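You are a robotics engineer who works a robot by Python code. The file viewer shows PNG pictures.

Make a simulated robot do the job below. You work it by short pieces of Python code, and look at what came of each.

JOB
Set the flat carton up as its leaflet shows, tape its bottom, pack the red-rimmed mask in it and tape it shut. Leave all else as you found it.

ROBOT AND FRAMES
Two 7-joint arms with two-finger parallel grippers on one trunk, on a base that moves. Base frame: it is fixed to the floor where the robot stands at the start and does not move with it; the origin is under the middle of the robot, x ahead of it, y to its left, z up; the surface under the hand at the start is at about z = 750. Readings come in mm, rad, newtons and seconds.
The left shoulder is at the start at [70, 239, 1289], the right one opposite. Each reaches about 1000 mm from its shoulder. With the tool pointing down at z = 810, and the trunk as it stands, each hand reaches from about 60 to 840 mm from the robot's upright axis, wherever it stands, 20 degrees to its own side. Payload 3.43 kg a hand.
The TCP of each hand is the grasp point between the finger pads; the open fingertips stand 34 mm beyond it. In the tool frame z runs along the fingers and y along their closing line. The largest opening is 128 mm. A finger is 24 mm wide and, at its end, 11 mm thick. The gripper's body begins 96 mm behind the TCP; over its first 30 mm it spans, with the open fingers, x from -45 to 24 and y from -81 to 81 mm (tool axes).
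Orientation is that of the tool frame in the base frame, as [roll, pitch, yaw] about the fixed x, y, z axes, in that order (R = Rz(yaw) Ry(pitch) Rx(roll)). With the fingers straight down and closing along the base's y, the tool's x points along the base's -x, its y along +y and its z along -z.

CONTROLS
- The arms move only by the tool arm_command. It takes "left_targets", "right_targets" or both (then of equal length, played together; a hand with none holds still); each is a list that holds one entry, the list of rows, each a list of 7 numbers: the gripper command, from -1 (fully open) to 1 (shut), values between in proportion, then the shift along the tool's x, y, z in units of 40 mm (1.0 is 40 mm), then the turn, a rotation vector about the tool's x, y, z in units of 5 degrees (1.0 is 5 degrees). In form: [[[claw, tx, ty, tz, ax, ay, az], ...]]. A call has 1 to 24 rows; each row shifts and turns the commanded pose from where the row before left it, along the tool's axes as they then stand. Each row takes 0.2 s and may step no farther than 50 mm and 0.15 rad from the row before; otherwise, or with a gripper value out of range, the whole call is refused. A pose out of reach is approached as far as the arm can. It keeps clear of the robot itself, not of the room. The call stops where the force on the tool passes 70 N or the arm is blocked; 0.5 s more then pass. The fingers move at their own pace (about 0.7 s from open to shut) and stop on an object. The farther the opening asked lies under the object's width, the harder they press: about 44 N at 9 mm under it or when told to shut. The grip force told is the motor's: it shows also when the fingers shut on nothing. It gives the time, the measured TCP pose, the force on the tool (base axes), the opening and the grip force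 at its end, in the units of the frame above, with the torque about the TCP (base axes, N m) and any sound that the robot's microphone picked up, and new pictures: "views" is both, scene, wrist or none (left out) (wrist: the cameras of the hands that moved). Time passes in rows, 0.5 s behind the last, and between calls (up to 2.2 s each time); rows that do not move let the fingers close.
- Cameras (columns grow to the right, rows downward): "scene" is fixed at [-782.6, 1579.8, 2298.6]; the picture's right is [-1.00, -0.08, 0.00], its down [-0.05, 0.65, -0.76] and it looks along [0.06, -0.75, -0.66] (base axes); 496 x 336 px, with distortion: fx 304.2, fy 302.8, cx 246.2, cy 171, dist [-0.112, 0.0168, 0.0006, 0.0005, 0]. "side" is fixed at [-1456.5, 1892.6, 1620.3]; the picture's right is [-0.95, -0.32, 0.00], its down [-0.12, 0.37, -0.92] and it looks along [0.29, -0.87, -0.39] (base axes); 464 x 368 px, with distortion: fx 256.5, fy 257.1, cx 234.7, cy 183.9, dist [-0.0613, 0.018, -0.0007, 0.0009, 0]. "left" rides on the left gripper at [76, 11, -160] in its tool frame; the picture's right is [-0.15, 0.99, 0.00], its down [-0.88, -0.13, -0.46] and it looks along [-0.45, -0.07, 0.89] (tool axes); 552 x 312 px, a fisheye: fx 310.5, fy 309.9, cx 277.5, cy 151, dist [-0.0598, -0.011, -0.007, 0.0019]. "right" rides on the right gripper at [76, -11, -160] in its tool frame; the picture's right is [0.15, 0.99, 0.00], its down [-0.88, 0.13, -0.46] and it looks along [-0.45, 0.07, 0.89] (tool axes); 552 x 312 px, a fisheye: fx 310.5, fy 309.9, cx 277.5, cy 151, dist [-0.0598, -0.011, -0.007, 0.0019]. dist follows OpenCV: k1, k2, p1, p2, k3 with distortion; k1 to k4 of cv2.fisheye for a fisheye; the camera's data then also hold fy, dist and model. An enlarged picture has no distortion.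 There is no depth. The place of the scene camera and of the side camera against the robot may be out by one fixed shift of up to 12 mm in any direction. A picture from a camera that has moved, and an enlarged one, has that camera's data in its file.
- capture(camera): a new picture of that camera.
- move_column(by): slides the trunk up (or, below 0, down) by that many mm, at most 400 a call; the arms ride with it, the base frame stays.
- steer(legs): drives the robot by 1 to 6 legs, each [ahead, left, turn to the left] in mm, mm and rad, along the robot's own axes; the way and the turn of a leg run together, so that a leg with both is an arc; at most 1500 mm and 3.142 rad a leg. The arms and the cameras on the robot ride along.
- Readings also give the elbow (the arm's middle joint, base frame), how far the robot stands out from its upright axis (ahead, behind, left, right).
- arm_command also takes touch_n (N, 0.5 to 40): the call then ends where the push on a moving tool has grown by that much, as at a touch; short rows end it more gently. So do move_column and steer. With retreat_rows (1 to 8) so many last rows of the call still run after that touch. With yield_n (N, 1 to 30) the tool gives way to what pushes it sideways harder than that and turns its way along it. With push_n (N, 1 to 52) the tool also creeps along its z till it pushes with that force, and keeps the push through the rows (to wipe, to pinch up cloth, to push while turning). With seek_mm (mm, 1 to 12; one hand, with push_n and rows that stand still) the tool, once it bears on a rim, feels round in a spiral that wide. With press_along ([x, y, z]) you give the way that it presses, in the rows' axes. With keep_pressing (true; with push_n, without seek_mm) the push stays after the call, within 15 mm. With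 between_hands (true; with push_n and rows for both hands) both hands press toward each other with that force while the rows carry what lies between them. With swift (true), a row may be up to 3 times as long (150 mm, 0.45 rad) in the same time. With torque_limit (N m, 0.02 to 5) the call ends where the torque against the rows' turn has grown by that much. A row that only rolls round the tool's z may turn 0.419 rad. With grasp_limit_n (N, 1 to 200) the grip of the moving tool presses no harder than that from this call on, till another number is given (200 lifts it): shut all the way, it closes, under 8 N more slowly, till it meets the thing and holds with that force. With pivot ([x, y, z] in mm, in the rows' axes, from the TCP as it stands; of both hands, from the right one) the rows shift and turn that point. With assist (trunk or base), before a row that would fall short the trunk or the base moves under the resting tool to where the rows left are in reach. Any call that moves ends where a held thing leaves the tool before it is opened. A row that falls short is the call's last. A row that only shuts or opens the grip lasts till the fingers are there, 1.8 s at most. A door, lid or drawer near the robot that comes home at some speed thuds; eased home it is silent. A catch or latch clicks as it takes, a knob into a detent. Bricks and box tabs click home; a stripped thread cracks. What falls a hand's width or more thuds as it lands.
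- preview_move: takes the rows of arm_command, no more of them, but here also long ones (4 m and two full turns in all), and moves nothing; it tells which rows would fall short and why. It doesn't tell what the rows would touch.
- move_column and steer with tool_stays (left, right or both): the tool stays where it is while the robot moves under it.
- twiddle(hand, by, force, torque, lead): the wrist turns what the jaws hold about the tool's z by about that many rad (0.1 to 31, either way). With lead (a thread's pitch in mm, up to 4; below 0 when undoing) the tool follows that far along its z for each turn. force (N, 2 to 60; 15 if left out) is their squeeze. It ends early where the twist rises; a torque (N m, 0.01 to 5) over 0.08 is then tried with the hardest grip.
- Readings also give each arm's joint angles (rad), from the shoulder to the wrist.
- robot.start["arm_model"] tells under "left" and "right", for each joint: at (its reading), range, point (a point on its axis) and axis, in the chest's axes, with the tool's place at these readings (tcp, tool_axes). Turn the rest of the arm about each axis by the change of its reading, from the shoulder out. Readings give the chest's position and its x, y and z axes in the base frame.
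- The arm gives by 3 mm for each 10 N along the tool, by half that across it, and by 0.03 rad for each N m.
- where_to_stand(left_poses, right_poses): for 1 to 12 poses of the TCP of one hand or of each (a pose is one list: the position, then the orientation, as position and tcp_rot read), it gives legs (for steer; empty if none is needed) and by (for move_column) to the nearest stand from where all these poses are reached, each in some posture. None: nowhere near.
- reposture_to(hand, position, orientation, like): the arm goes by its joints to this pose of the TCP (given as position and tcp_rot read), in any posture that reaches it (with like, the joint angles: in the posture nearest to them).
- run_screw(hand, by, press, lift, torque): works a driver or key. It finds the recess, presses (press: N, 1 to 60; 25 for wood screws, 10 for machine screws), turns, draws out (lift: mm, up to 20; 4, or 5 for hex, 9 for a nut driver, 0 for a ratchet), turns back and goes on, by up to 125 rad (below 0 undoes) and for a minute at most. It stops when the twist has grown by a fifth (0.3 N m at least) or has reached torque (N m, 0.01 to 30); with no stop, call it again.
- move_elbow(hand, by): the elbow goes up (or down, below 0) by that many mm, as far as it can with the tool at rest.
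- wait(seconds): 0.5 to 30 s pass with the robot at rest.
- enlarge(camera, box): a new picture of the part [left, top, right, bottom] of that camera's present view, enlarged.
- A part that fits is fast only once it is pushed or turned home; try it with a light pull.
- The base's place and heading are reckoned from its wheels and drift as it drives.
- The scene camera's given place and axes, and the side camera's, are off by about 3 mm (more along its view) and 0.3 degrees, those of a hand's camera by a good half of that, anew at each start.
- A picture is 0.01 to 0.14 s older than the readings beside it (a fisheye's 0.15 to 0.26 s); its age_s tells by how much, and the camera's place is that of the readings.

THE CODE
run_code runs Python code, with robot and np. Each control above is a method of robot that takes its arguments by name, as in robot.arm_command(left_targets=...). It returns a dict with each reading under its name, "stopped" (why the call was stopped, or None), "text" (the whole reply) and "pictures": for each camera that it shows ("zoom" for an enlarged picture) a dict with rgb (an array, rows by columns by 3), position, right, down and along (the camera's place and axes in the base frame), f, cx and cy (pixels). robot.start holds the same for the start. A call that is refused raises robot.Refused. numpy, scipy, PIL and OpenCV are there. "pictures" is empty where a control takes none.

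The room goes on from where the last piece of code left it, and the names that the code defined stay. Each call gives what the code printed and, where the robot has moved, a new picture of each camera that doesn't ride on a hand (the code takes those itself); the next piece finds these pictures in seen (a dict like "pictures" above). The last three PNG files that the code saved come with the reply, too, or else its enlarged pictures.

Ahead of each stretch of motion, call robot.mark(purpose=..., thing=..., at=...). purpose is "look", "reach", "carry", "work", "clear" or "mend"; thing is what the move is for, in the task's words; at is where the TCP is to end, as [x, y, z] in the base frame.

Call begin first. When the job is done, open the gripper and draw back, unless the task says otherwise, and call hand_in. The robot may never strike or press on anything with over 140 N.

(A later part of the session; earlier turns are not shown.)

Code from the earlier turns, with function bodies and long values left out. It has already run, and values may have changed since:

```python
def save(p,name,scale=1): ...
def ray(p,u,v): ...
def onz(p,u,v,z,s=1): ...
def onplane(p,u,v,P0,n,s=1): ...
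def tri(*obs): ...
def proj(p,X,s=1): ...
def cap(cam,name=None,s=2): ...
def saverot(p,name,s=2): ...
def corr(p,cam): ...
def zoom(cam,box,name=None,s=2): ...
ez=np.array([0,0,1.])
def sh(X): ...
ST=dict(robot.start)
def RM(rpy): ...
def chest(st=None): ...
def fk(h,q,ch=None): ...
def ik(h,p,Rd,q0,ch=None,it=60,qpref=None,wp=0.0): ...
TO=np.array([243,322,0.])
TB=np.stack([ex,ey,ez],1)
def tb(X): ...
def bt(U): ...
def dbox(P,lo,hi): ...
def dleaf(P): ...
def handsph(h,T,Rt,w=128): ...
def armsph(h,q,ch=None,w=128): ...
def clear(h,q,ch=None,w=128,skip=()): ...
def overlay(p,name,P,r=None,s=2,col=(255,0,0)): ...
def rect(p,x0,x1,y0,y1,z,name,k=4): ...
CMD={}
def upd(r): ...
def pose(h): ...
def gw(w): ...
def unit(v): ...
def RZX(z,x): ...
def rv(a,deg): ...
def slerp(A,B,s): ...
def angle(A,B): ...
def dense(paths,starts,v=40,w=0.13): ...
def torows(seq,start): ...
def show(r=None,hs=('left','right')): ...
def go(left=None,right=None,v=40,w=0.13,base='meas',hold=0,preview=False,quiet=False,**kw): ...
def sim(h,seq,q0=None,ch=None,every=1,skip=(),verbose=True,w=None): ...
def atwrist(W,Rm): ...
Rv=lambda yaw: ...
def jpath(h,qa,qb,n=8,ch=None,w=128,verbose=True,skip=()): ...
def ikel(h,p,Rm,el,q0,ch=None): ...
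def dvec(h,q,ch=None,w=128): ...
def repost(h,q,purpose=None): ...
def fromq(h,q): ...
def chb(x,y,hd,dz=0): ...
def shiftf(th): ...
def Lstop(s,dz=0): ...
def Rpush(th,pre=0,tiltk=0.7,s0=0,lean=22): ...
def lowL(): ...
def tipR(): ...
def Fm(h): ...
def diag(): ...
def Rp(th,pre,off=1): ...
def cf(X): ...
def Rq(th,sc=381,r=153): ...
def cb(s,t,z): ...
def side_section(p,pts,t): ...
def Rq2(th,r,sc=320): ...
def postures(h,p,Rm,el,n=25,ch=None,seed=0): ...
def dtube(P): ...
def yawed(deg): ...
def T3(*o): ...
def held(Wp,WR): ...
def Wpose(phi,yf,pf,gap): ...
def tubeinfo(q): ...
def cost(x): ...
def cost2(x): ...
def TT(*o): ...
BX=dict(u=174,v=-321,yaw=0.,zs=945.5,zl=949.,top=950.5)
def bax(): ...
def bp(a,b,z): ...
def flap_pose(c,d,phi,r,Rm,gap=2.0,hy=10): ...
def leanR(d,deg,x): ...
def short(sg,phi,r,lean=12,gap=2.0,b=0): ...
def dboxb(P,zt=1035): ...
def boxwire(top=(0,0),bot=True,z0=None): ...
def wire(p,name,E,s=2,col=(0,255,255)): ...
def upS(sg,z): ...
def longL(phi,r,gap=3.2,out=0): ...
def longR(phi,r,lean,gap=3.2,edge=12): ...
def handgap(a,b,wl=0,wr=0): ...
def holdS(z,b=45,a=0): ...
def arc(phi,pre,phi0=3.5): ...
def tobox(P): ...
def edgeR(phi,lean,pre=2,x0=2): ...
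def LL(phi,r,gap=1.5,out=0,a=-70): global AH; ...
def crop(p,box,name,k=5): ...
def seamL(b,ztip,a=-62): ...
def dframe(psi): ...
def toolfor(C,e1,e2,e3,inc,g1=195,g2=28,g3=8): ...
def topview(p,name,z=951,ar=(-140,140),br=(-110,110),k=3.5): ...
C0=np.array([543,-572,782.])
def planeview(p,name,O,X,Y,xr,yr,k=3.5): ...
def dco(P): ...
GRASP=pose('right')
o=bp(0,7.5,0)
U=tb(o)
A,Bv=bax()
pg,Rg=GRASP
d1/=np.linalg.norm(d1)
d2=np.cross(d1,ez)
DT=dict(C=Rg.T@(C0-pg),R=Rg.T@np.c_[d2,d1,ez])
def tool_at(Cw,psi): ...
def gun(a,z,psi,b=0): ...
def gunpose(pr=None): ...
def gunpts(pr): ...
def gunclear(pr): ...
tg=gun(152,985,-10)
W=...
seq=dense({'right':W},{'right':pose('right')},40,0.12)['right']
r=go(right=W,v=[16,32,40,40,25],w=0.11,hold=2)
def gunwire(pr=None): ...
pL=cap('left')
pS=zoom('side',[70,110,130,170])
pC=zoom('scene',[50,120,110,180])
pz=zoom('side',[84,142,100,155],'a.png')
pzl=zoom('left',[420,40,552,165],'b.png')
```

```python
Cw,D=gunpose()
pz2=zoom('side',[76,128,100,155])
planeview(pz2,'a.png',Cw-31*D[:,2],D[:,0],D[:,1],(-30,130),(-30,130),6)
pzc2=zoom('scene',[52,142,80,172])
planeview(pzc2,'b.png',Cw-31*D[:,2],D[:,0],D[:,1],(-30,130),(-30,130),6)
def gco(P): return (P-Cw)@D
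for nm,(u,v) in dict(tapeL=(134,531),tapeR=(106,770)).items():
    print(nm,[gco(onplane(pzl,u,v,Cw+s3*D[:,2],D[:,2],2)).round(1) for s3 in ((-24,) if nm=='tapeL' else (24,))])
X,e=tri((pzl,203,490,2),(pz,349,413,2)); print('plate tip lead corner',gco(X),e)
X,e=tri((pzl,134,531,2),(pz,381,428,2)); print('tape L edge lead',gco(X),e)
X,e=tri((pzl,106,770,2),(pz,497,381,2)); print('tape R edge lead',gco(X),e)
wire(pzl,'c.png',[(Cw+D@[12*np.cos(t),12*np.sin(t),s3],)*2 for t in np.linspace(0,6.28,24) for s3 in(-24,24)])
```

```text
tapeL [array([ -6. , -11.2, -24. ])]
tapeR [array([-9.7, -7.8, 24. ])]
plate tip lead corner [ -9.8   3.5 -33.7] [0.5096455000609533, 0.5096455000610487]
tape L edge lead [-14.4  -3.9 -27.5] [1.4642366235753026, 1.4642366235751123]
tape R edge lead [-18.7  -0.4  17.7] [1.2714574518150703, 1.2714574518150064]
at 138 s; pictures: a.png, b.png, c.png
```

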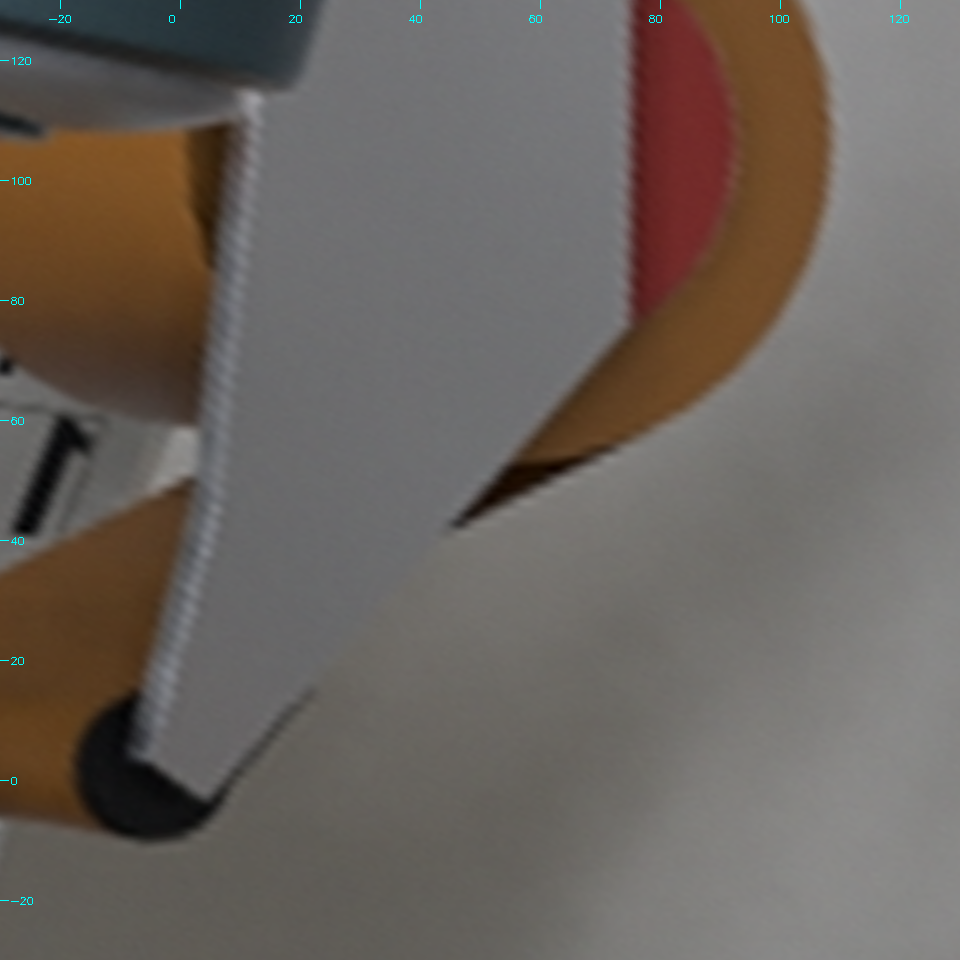

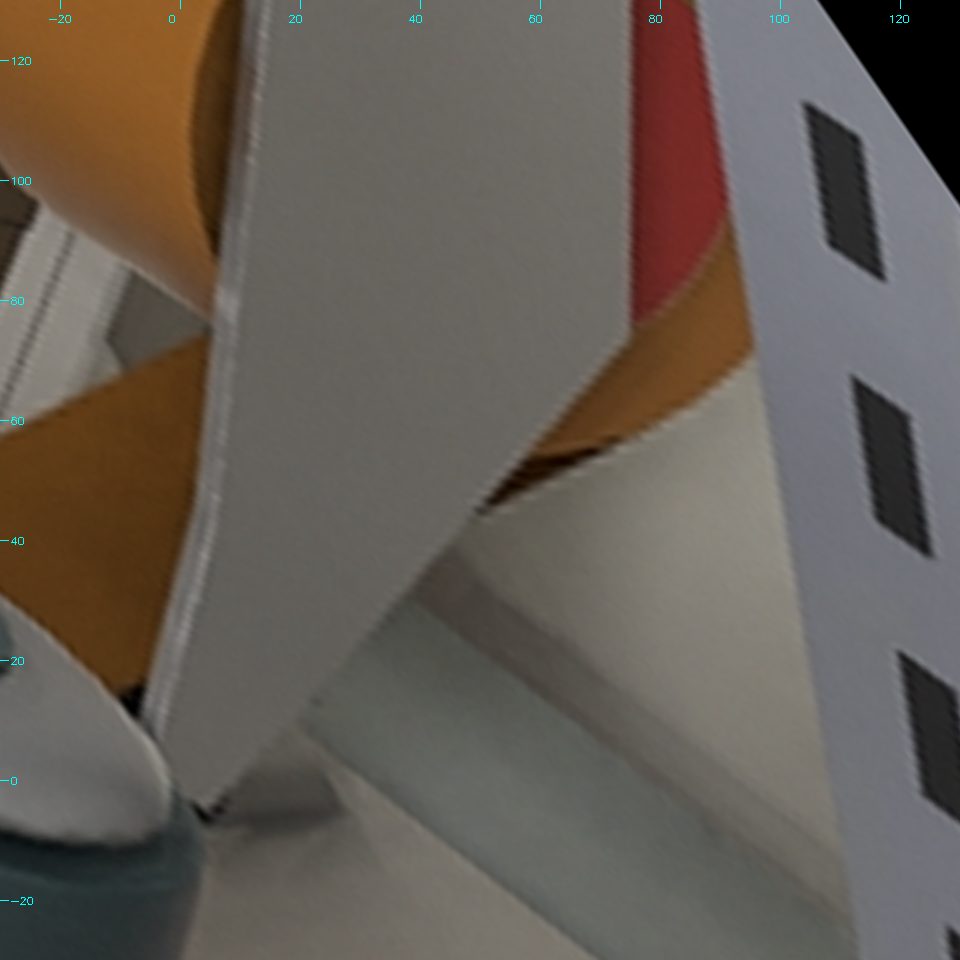

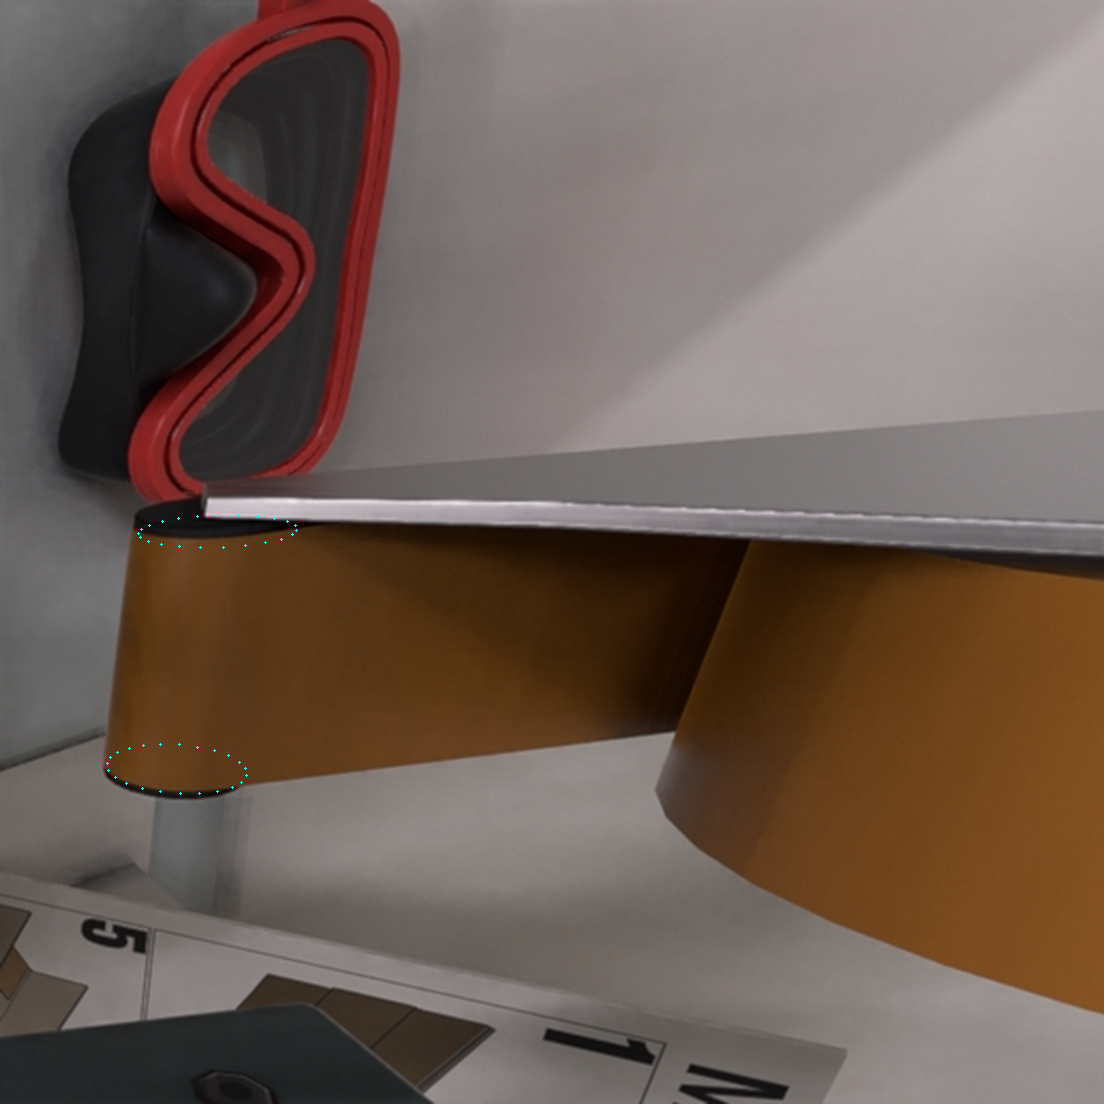

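```python
DT['C']=DT['C']+DT['R']@np.array([-0.5,0,-1.0])
F0=np.array([0,0,-4.2])
def rep(r=None):
    Cw,D=gunpose(); F=np.array(ST['right_contact_force'])-F0; A,Bv=bax()
    psi=np.degrees(np.arctan2(-D[:,1]@A,D[2,1]))
    print('roller',tobox(Cw).round(1),'psi %.1f'%psi,'F(a,b,z)',np.round([F@A,F@Bv,F[2]],1),'T',ST['right_torque'],'w',ST['right_gripper_width'],'| left',tobox(pose('left')[0]+34*pose('left')[1][:,2]).round(1),ST['left_contact_force'],'|',ST['stopped'],[l for l in ST['text'].split('\n') if 'sound' in l.lower() or 'hear' in l.lower()])
robot.mark(purpose='work',thing="tape dispenser, on the carton's far wall",at=gun(135,892,-8)[0].tolist())
r=go(right=[gun(148,930,-9),gun(143,892,-8)],v=[22,14]); rep()
r=go(right=[gun(126,892,-8)],v=2.5,base='cmd',touch_n=3); rep()
pS=zoom('side',[70,125,130,185],'a.png'); pL=cap('left','b.png')
```

```text
t 140.4 stopped: None {"right joints allow a turn about the tool's z of": [5.236, -1.047], 'stops so far': '1, the hardest at 75 N'}
  right [ 650.7   69.5 1081.2] z [-0.0, 0.91, 0.42] x [0.15, -0.41, 0.9] F [-0.3, -0.6, -3.7] T [-0.09, 0.04, 0.0] w 21.4 44.4 elb [369.8, -291.4, 1117.8] q [0.83, 0.08, -0.8, 0.58, -0.32, 1.25, -1.96]
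roller [143.5   0.3 891.6] psi -7.9 F(a,b,z) [-0.3 -0.6  0.5] T [-0.09, 0.04, 0.0] w 21.4 | left [ 17.4   3.1 949.6] [-0.1, 0.0, 16.2] | None []
t 142.2 stopped: stopped in row 6 (right hand): the force on the tool changed by as much as was asked; the commanded pose now lies on the row's line, as far along as the tool got {"right joints allow a turn about the tool's z of": [5.236, -1.222], 'stops so far': '1, the hardest at 75 N', 'stopped in row 6 (right hand)': "the force on the tool changed by as much as was asked; the commanded pose now lies on the row's line, as far along as the tool got"}
  right [ 640.5   69.7 1080.9] z [-0.0, 0.91, 0.41] x [0.14, -0.41, 0.9] F [0.3, 0.3, -3.8] T [-0.07, -0.12, -0.07] w 21.4 44.0 elb [366.9, -313.4, 1102.7] q [0.79, 0.13, -0.84, 0.7, -0.28, 1.18, -1.98]
roller [135.7   1.  890.6] psi -7.2 F(a,b,z) [0.3 0.3 0.4] T [-0.07, -0.12, -0.07] w 21.4 | left [ 17.8   3.  951.9] [0.6, -0.1, 4.5] | stopped in row 6 (right hand): the force on the tool changed by as much as was asked; the commanded pose now lies on the row's line, as far along as the tool got []
at 142 s; pictures: scene, side, a.png, b.png
```

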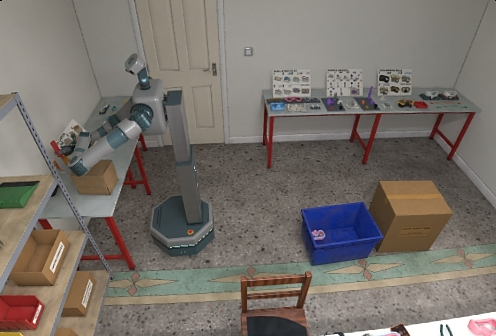

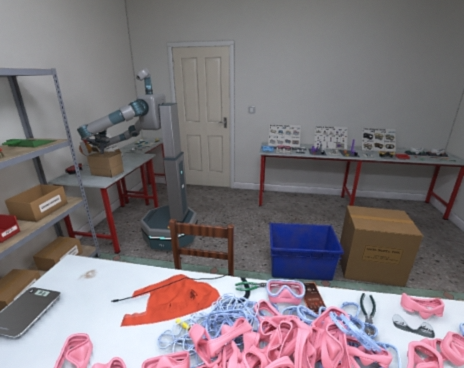

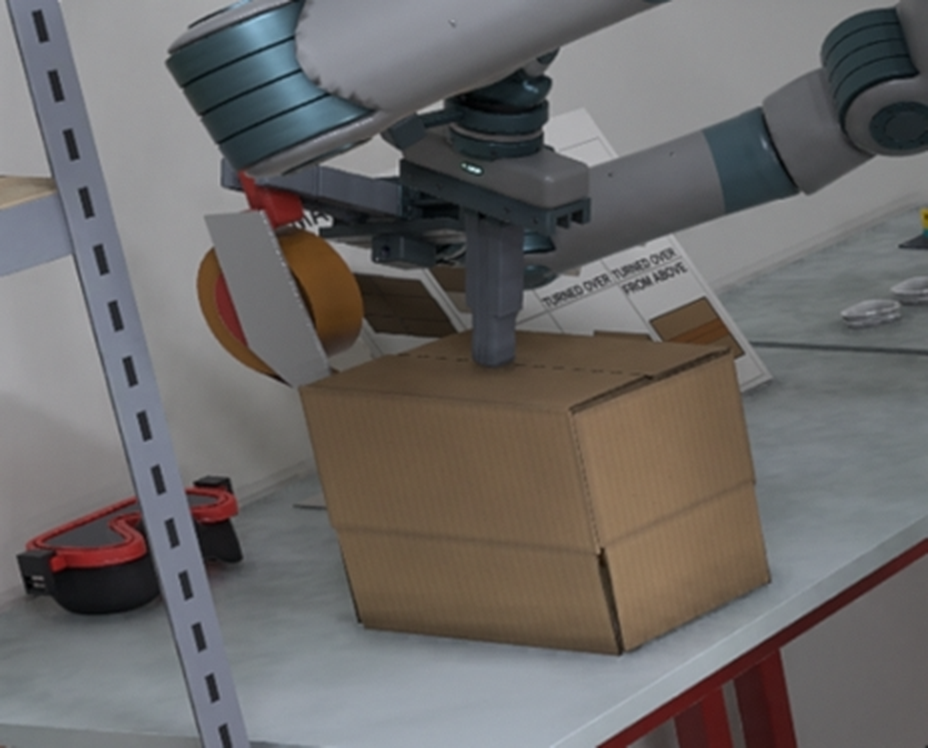

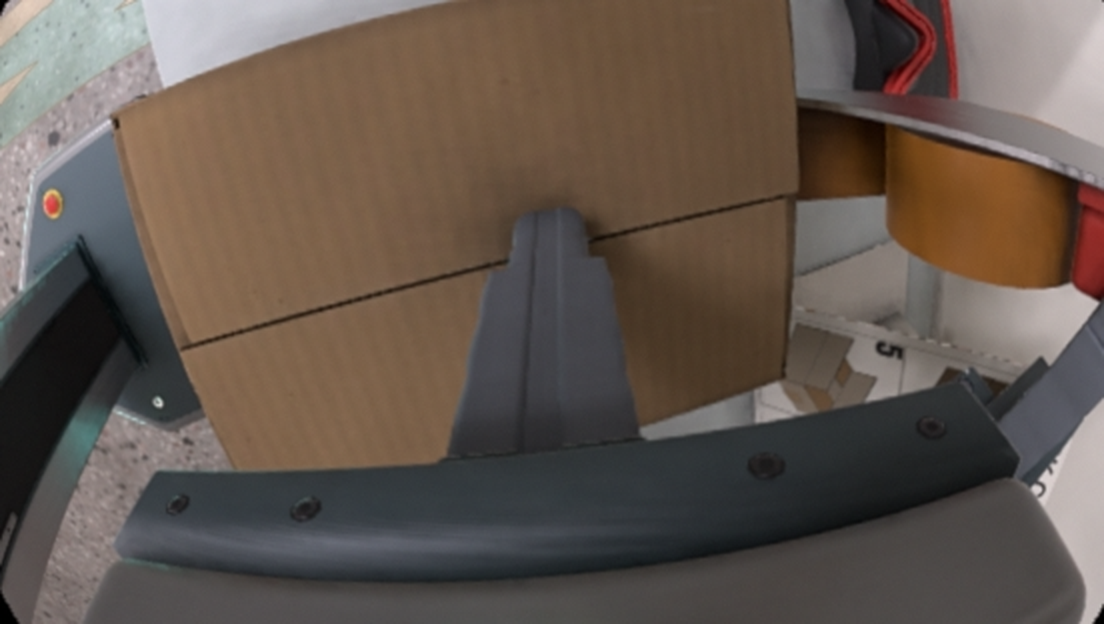

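```python
CMD['left']=(pose('left')[0]-[0,0,1.8],CMD['left'][1]); pl,Rl=CMD['left']
print('cmd right',tobox(gunpose(CMD['right'])[0]))
r=go(left=[(pl-[0,0,5],Rl),None],right=[None,gun(129,891,-7.5)],v=[5,3.5],base='cmd',hold=2); rep()
```

```text
cmd right [135.7   1.  890.6]
t 143.3 stopped: None {'left_mean force': [-2.24, 0.32, 12.68], 'right_mean force': [5.62, 0.37, -4.09], "left joints allow a turn about the tool's z of": [3.316, -4.014], "right joints allow a turn about the tool's z of": [5.236, -1.222], 'heard': 'rip', 'stops so far': '1, the hardest at 75 N'}
  left [456.6  68.9 983.8] z [0.26, 0.01, -0.97] x [-0.05, 1.0, -0.0] F [-2.9, 0.1, 12.4] T [0.01, 0.12, 0.0] w 0.1 33.9 elb [256.4, 377.2, 1235.3] q [1.17, 0.52, -1.56, 1.98, 0.93, -1.46, -0.25]
  right [ 636.5   66.4 1083.4] z [-0.01, 0.91, 0.42] x [0.13, -0.42, 0.9] F [6.4, 0.3, -3.2] T [0.08, -1.12, -0.22] w 21.6 44.2 elb [362.9, -312.7, 1096.4] q [0.78, 0.13, -0.8, 0.72, -0.32, 1.18, -1.97]
roller [134.2  -1.  892.3] psi -6.3 F(a,b,z) [ 6.4 -0.1  1. ] T [0.08, -1.12, -0.22] w 21.6 | left [ 17.8   2.  950.9] [-2.9, 0.1, 12.4] | None []
at 143 s; pictures: scene, side
```

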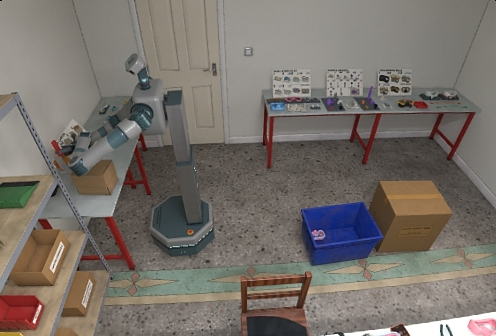

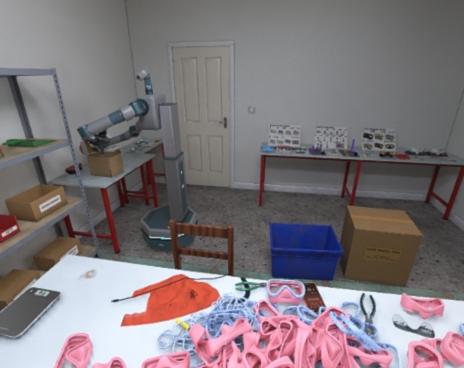

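```python
def rep(r=None):
    Cw,D=gunpose(); F=np.array(ST['right_contact_force'])-F0; A,Bv=bax()
    psi=np.degrees(np.arctan2(-D[:,1]@A,D[2,1]))
    print('roller',tobox(Cw).round(1),'psi %.1f'%psi,'F(a,b,z)',np.round([F@A,F@Bv,F[2]],1),'T',ST['right_torque'],'w',ST['right_gripper_width'],'| left',tobox(pose('left')[0]+34*pose('left')[1][:,2]).round(1),ST['left_contact_force'],'|',r and (r['stopped'],r.get('heard'),r.get('right_mean force')))
robot.mark(purpose='work',thing="tape, up the carton's far wall",at=gun(129,930,-8)[0].tolist())
r=go(right=[gun(128.5,928,-7.5,0.5)],v=7,base='cmd',quiet=True); rep(r); print(r['text'])
pS=zoom('side',[70,125,130,185],'a.png'); pL=cap('left','b.png')
```

```text
roller [132.2  -1.5 928.2] psi -6.1 F(a,b,z) [ 6.3 -0.6 -1.2] T [-0.03, -1.24, -0.2] w 21.6 | left [ 17.7   1.9 950.9] [-2.7, -0.5, 12.3] | (None, 'rip', None)
clock: 144.9
left_position: [456.5, 68.8, 983.8]
left_tcp_rot: [2.883, 0.005, 1.625]
left_contact_force: [-2.7, -0.5, 12.3]
left_torque: [0.01, 0.11, -0.01]
left_gripper_width: 0.1
left_finger_force: 34.6
left_joint angles: [1.171, 0.525, -1.557, 1.979, 0.927, -1.464, -0.246]
left_elbow: [256.4, 377.2, 1235.3]
right_position: [633.8, 66.6, 1119.5]
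right_tcp_rot: [-0.248, -1.127, -1.282]
right_contact_force: [6.3, -0.2, -5.4]
right_torque: [-0.03, -1.24, -0.2]
right_gripper_width: 21.6
right_finger_force: 44.0
right_joint angles: [0.768, 0.182, -0.805, 0.897, -0.337, 1.061, -1.906]
right_elbow: [364.4, -335.8, 1099.2]
right joints allow a turn about the tool's z of: [5.411, -1.222]
trunk travel left (down, up): [-869.0, 71.0]
robot x, y, heading: [-68.7, -131.7, 0.209]
stands out: [779.0, 299.0, 491.0, 381.0]
chest position: [-65.3, -127.4, 1388.3]
chest axes: [[0.9785, 0.2061, -0.0044], [-0.2061, 0.9785, -0.0001], [0.0043, 0.001, 1.0]]
heard: rip
stops so far: 1, the hardest at 75 N
at 145 s; pictures: scene, side, a.png, b.png
```

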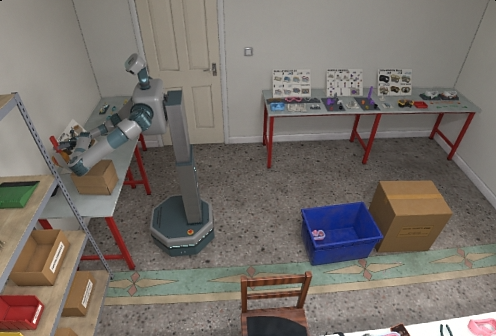

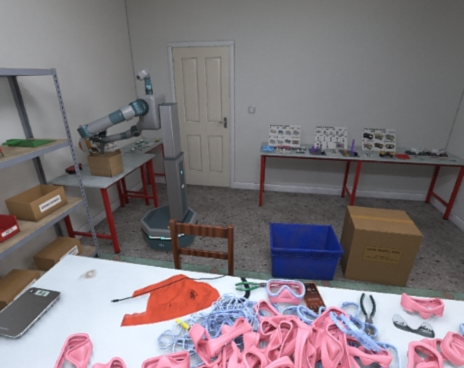

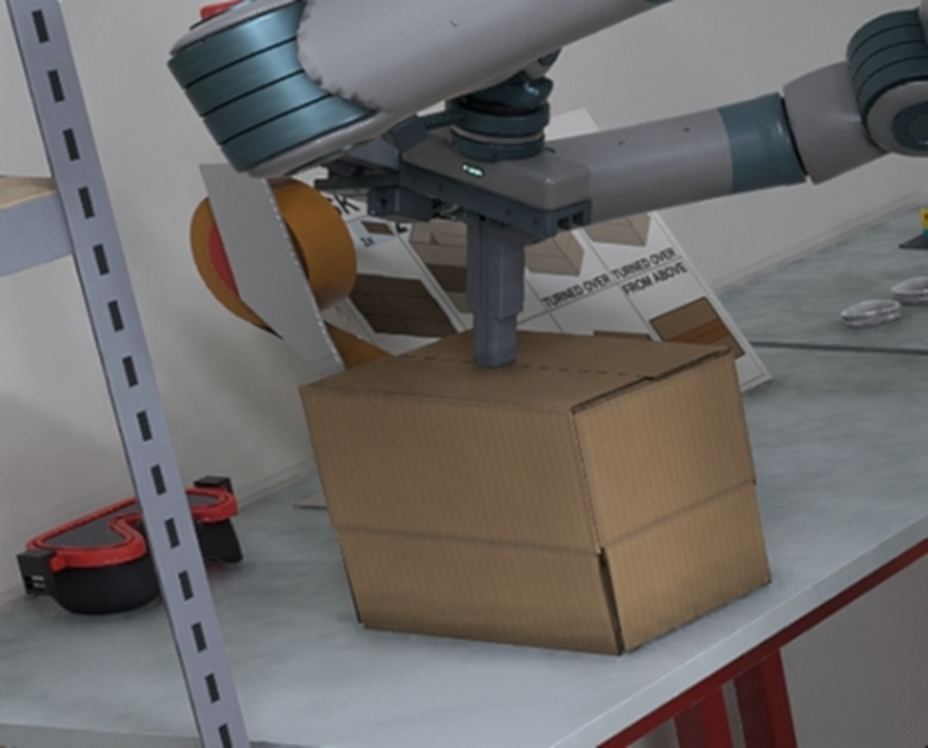

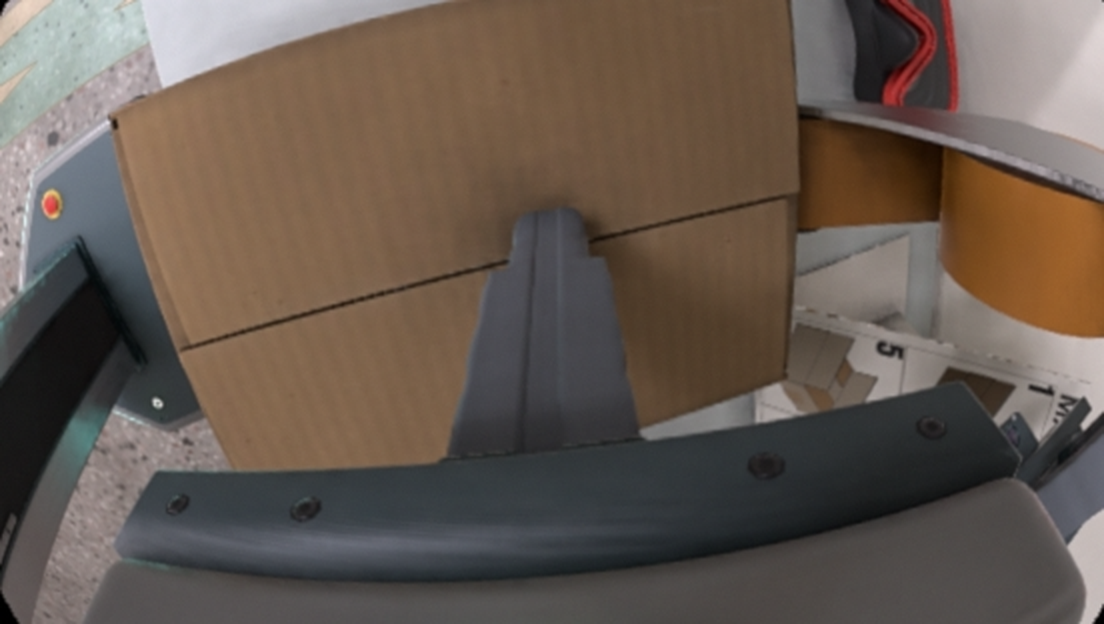

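```python
def gcmd(a,z,psi,Fa,Fz,b=0.5,cr=26,ct=0.24):
    s,c=np.sin(np.radians(psi)),np.cos(np.radians(psi))
    ga=-195*s+33*c; gz=195*c+33*s            # grip from roller
    t=np.array([gz,-ga])/1000; F=np.array([Fa,Fz]); d=ct*F+cr*(t@F)*t
    return gun(a-d[0],z-d[1],psi,b)
W=[gcmd(135,944,-7.5,6,-2)]
for th,N in ((25,6),(50,6.5),(72,7),(90,8)):
    t=np.radians(th); W.append(gcmd(121+14.3*np.cos(t),947.7+14.3*np.sin(t),-7.5,N*np.cos(t)+2*np.sin(t),N*np.sin(t)-2*np.cos(t)))
W.append(gcmd(104,962,-7,2,8))
for w_ in W: print(tobox(gunpose(w_)[0]))
robot.mark(purpose='work',thing="tape, over the carton's far edge",at=W[-1][0].tolist())
r=go(right=W,v=7,base='cmd',quiet=True,hold=1); rep(r)
pS=zoom('side',[70,115,130,175],'a.png'); pL=cap('left','b.png')
```

```text
[127.4   0.5 946.4]
[126.8   0.5 955.3]
[124.6   0.5 959.1]
[122.4   0.5 960.5]
[120.9   0.5 959.9]
[103.9   0.5 960. ]
roller [ 99.5   0.5 960.5] psi -7.8 F(a,b,z) [-0.5 -0.1  0.1] T [-0.08, 0.04, 0.02] w 21.7 | left [ 17.7   1.9 950.9] [-1.7, -1.0, 12.2] | (None, 'rip', None)
at 148 s; pictures: scene, side, a.png, b.png
```

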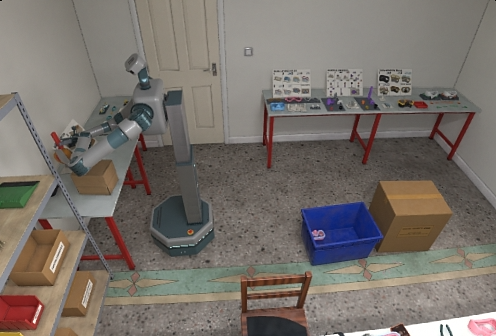

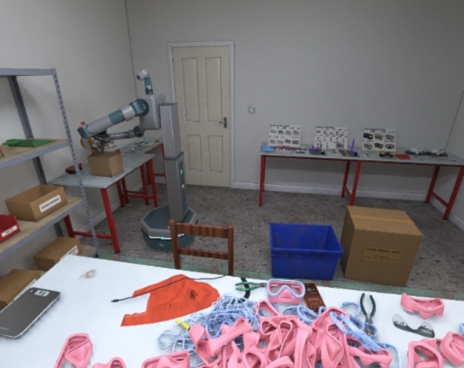

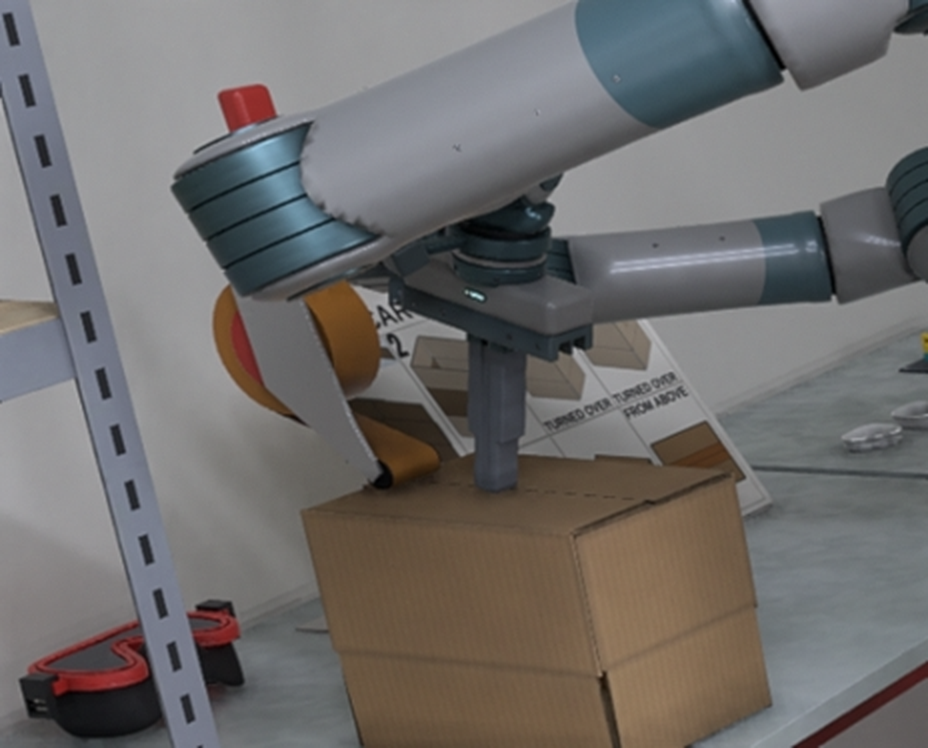

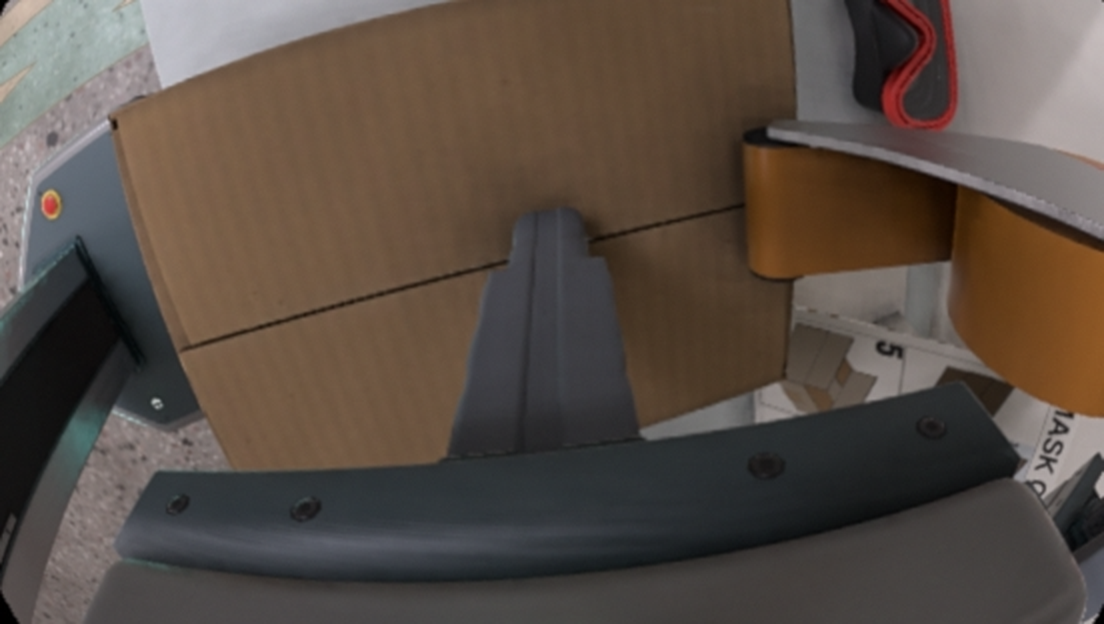

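```python
pz=zoom('side',[86,142,102,155]); pzl=zoom('left',[340,40,452,150])
Cw,D=gunpose()
E=[(Cw+D@[12.3*np.cos(t),12.3*np.sin(t),s3],)*2 for t in np.linspace(0,6.28,24) for s3 in(-25,25)]
wire(pz,'a.png',E); wire(pzl,'b.png',E)
planeview(zoom('side',[80,130,104,157]),'c.png',Cw-30*D[:,2],D[:,0],D[:,1],(-30,130),(-30,130),6);
```

```text
at 148 s; pictures: a.png, b.png, c.png
```

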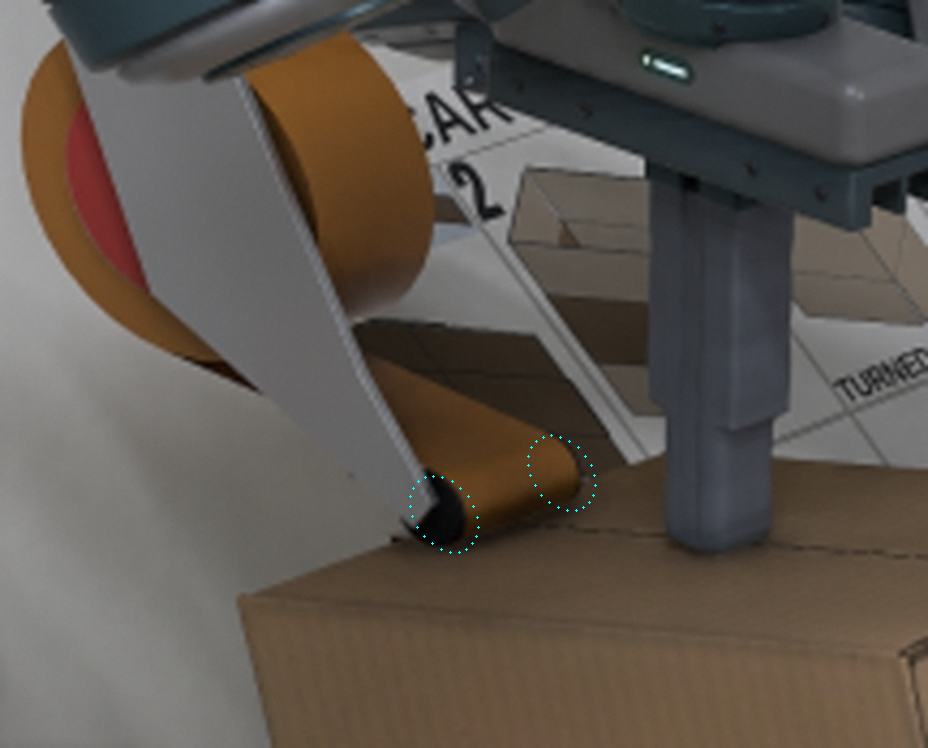

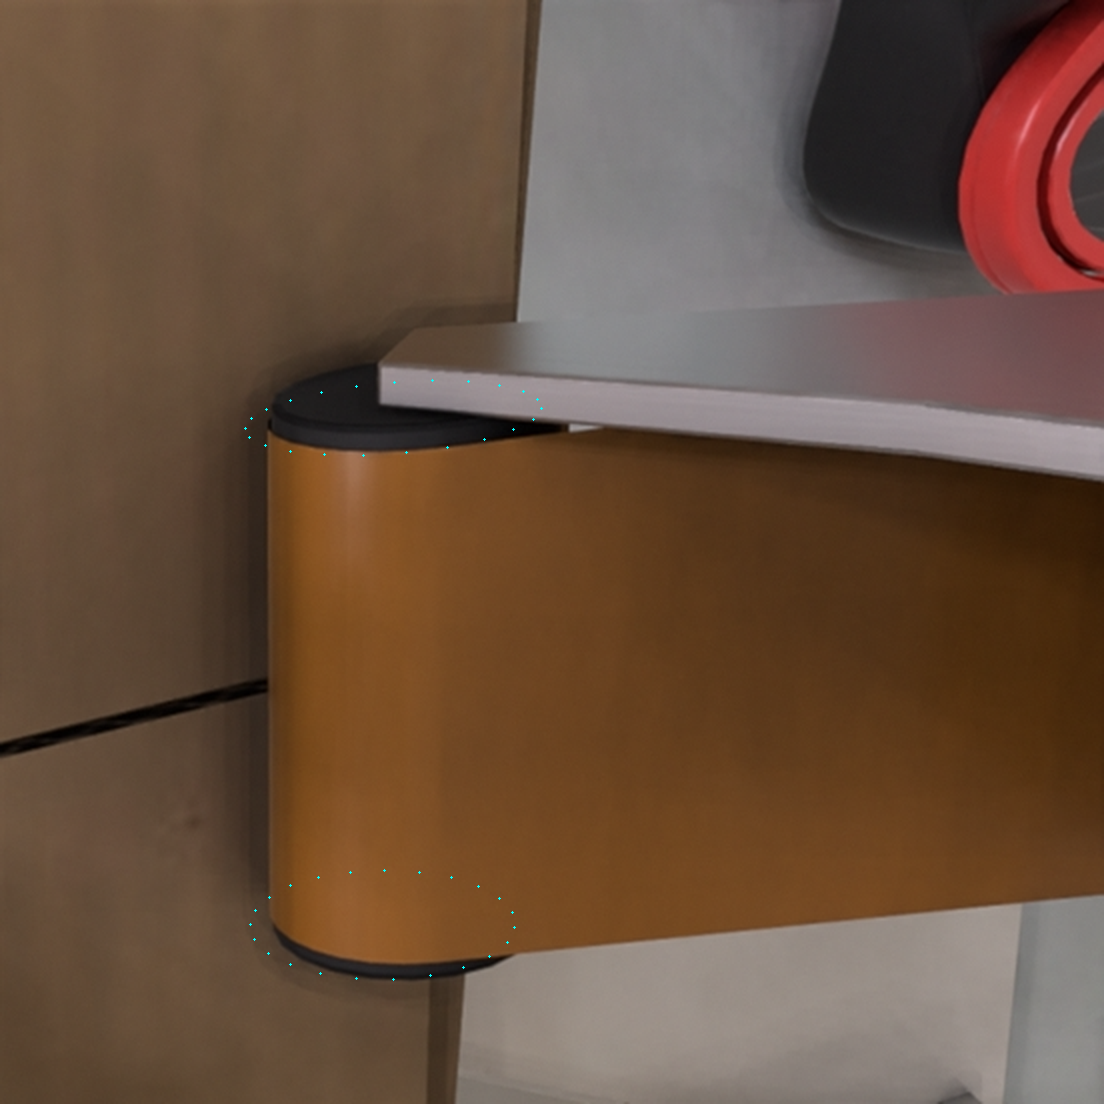

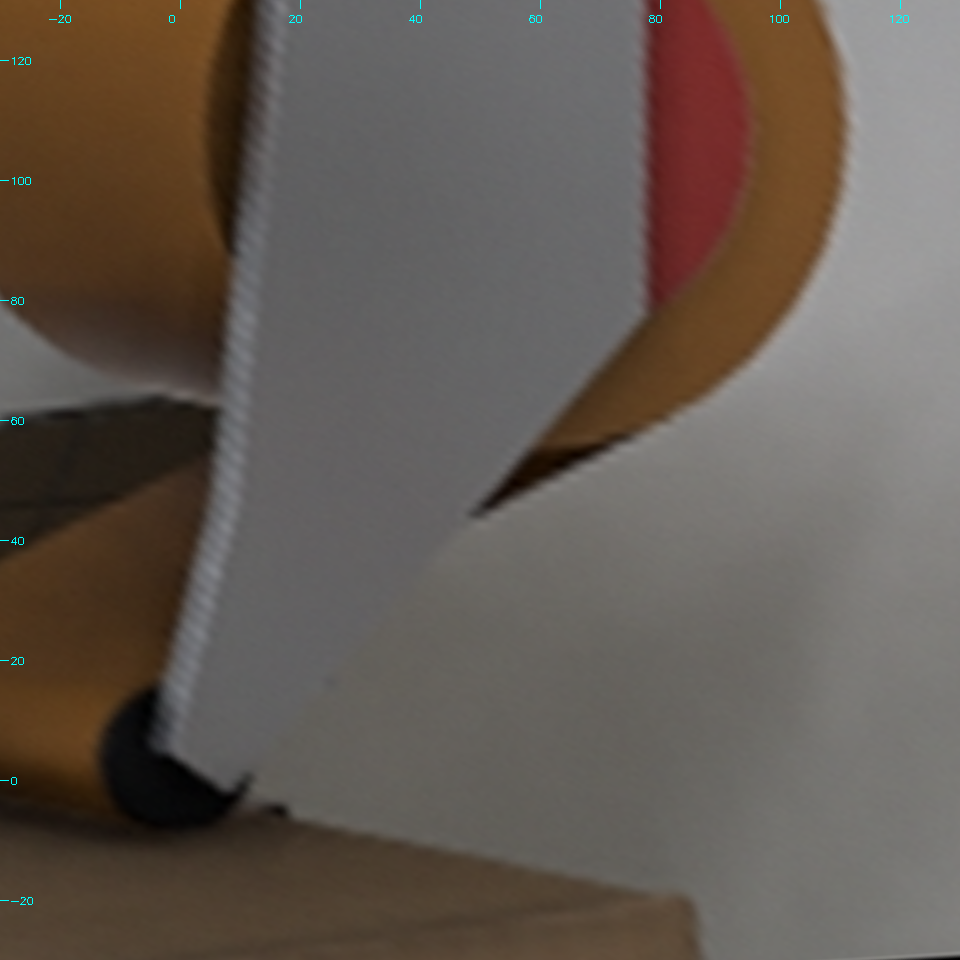

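```python
DT['C']=DT['C']+DT['R']@np.array([3,2,0])
print(tobox(gunpose()[0]),tobox(gunpose(CMD['right'])[0]))
r=go(right=[gun(107,958,-7,0)],v=2.5,base='cmd',quiet=True,hold=2); rep(r)
pz=zoom('side',[86,142,102,155],'a.png'); pzc=zoom('scene',[62,152,90,177],'b.png')
```

```text
[102.7   0.5 962. ] [107.1   0.5 961.6]
roller [102.8  -0.4 961.4] psi -8.2 F(a,b,z) [ 1.1 -0.2  5.7] T [-0.05, 0.28, 0.0] w 21.7 | left [ 17.7   1.9 950.9] [-0.8, 0.7, 11.7] | (None, None, [1.12, -0.25, 1.95])
at 149 s; pictures: scene, side, a.png, b.png
```

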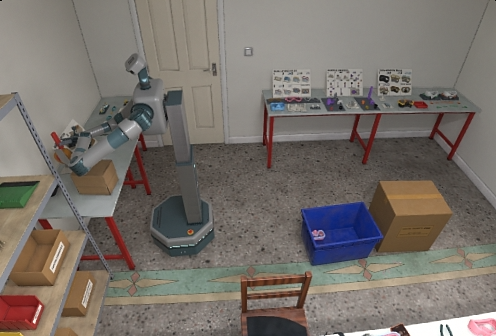

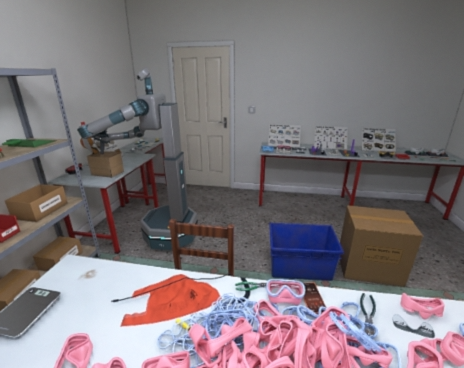

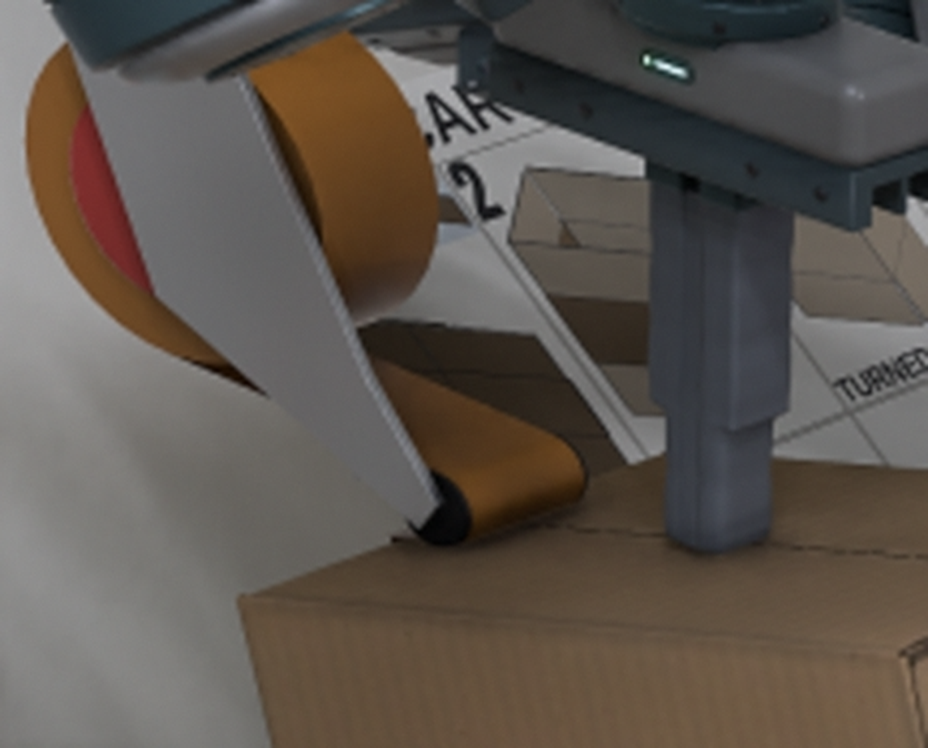

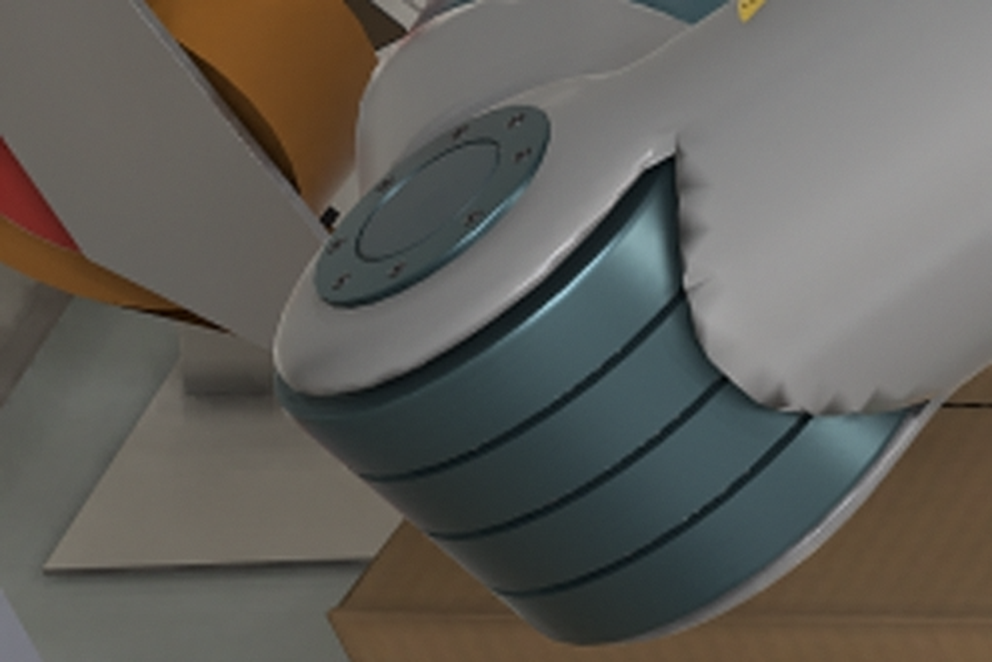

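```python
CMD['right']=gun(102.8,958.3,-7.8,0)
def tipL(a,b,z,Rm):
    low=min((Rm@np.array([sx*10,sy*8,34]))[2] for sx in(-1,1) for sy in(-1,1))
    P=bp(a,b,z)-34*Rm[:,2]; P[2]=z-low; return (P,Rm)
Rl=CMD['left'][1]; Ro=rv(A,-22)@Rl
WL=[tipL(17,8,958,Rl),tipL(14,35,962,slerp(Rl,Ro,.5)),tipL(12,60,957,Ro),tipL(12,60,945,Ro)]
Q=sim('left',[(a,b,1) for a,b in WL])
WR=[gun(60,957,-6),gun(0,957,5),gun(-60,957,18),gun(-115,957,30),gun(-132,945,42),gun(-132,890,56),gun(-135,890,30)]
Q=sim('right',dense({'right':[w_+(1,) for w_ in WR]},{'right':pose('right')},30,0.1)['right'],every=2)
def gunleft(lp,rp):
    P,r1=handsph('left',lp[0],lp[1],0); Cw,D=gunpose(rp)
    G=gunpts(rp); pl=[Cw+D@[x,y,-33] for y in range(0,190,10) for x in np.linspace(-7+y*.15,min(76,8+y*.87),5)]
    G=np.r_[G,pl]; return round((np.linalg.norm(P[:,None]-G[None],axis=2)-r1[:,None]).min())
print([gunleft(pose('left'),gun(a,961,-6)) for a in (80,70,60)])
print([(gunleft(WL[-1],w_),round(handgap(WL[-1],w_,0,21))) for w_ in WR])
```

```text
0 [455.4  74.7 992.9] err 0 0.00 elb [ 255.7  379.2 1243.7] [1.18, 0.54, -1.55, 1.98, 0.94, -1.47, -0.27] [('post', (91, 11)), ('post2', (91, 11)), ('board', (105, 11))]
1 [450.3 107.7 998.2] err 0 0.00 elb [ 203.6  431.4 1245.2] [1.14, 0.71, -1.48, 2.01, 1.03, -1.26, -0.38] [('post', (102, 14)), ('post2', (102, 14)), ('board', (115, 14))]
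2 [446.3 138.5 993.1] err 0 0.00 elb [ 152.   467.1 1244.3] [1.07, 0.84, -1.42, 1.97, 1.17, -1.02, -0.55] [('post', (84, 83)), ('board', (84, 83)), ('post2', (84, 83))]
3 [446.3 138.5 981.1] err 0 0.00 elb [ 151.2  465.3 1238.6] [1.05, 0.84, -1.43, 1.96, 1.15, -1.01, -0.56] [('post', (84, 83)), ('post2', (84, 83)), ('board', (85, 83))]
0 [ 583.    64.1 1147.9] err 0 0.00 elb [ 338.1 -378.9 1074.3] [0.68, 0.26, -0.81, 1.21, -0.35, 0.87, -1.84] [('leaf', (162, 79)), ('wall', (244, 80)), ('table', (252, 10))]
2 [ 533.8   61.7 1148.3] err 0 0.00 elb [ 314.2 -401.7 1056.3] [0.6, 0.31, -0.81, 1.38, -0.39, 0.79, -1.88] [('leaf', (202, 79)), ('table', (236, 10)), ('wall', (291, 80))]
4 [ 485.4   58.6 1151.3] err 0 0.00 elb [ 293.3 -419.5 1043.3] [0.53, 0.34, -0.82, 1.53, -0.44, 0.75, -1.95] [('table', (225, 10)), ('leaf', (241, 79)), ('post', (290, 36))]
6 [ 435.1   55.5 1152.3] err 0 0.00 elb [ 272.  -435.1 1032.3] [0.47, 0.36, -0.83, 1.66, -0.49, 0.71, -2.02] [('table', (218, 10)), ('leaf', (281, 79)), ('post', (289, 52))]
8 [ 383.    52.2 1151.2] err 0 0.00 elb [ 250.6 -449.4 1023.1] [0.41, 0.39, -0.85, 1.78, -0.56, 0.68, -2.1] [('table', (215, 10)), ('post', (296, 52)), ('board', (296, 52))]
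10 [ 333.4   49.1 1148. ] err 0 0.00 elb [ 230.6 -461.6 1015.9] [0.35, 0.41, -0.88, 1.88, -0.63, 0.65, -2.17] [('table', (216, 10)), ('post', (311, 52)), ('board', (311, 52))]
12 [ 286.2   46.1 1142.6] err 0 0.00 elb [ 211.7 -472.3 1010.3] [0.3, 0.43, -0.91, 1.97, -0.71, 0.63, -2.24] [('table', (220, 10)), ('post', (332, 52)), ('board', (332, 52))]
14 [ 244.8   43.5 1129.6] err 0 0.00 elb [ 194.  -479.9 1005.4] [0.25, 0.44, -0.94, 2.01, -0.79, 0.63, -2.34] [('table', (224, 11)), ('post', (354, 52)), ('board', (354, 52))]
16 [ 209.2   41.3 1109.1] err 0 0.00 elb [ 177.1 -485.3 1001.1] [0.21, 0.44, -0.97, 2.03, -0.87, 0.65, -2.45] [('table', (226, 14)), ('post', (377, 52)), ('board', (377, 52))]
18 [ 191.    40.1 1066.2] err 0 0.00 elb [ 156.3 -483.7  994. ] [0.16, 0.43, -0.96, 1.96, -0.91, 0.74, -2.61] [('table', (207, 19)), ('post', (389, 52)), ('post2', (389, 52))]
20 [ 172.8   39.  1023.2] err 0 0.00 elb [ 138.2 -481.   988.4] [0.11, 0.41, -0.96, 1.89, -0.95, 0.81, -2.77] [('table', (177, 21)), ('post', (403, 52)), ('post2', (403, 52))]
22 [ 200.7   40.7 1043.1] err 0 0.00 elb [ 147.  -476.8  989.2] [0.14, 0.41, -0.94, 1.87, -0.85, 0.8, -2.65] [('table', (180, 21)), ('post', (383, 52)), ('post2', (383, 52))]
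24 [ 228.6   42.5 1062.9] err 0 0.00 elb [ 156.  -473.6  990.7] [0.16, 0.4, -0.92, 1.87, -0.76, 0.77, -2.51] [('table', (187, 20)), ('post', (364, 52)), ('post2', (364, 52))]
25 [ 242.6   43.4 1072.9] err 0 0.00 elb [ 160.7 -472.5  991.7] [0.17, 0.4, -0.92, 1.87, -0.72, 0.74, -2.44] [('table', (190, 19)), ('post', (355, 52)), ('post2', (355, 52))]
[46, 37, 29]
[(35, 83), (17, 65), (31, 69), (32, 104), (36, 141), (71, 174), (40, 102)]
at 149 s; pictures: none, as the robot has not moved
```

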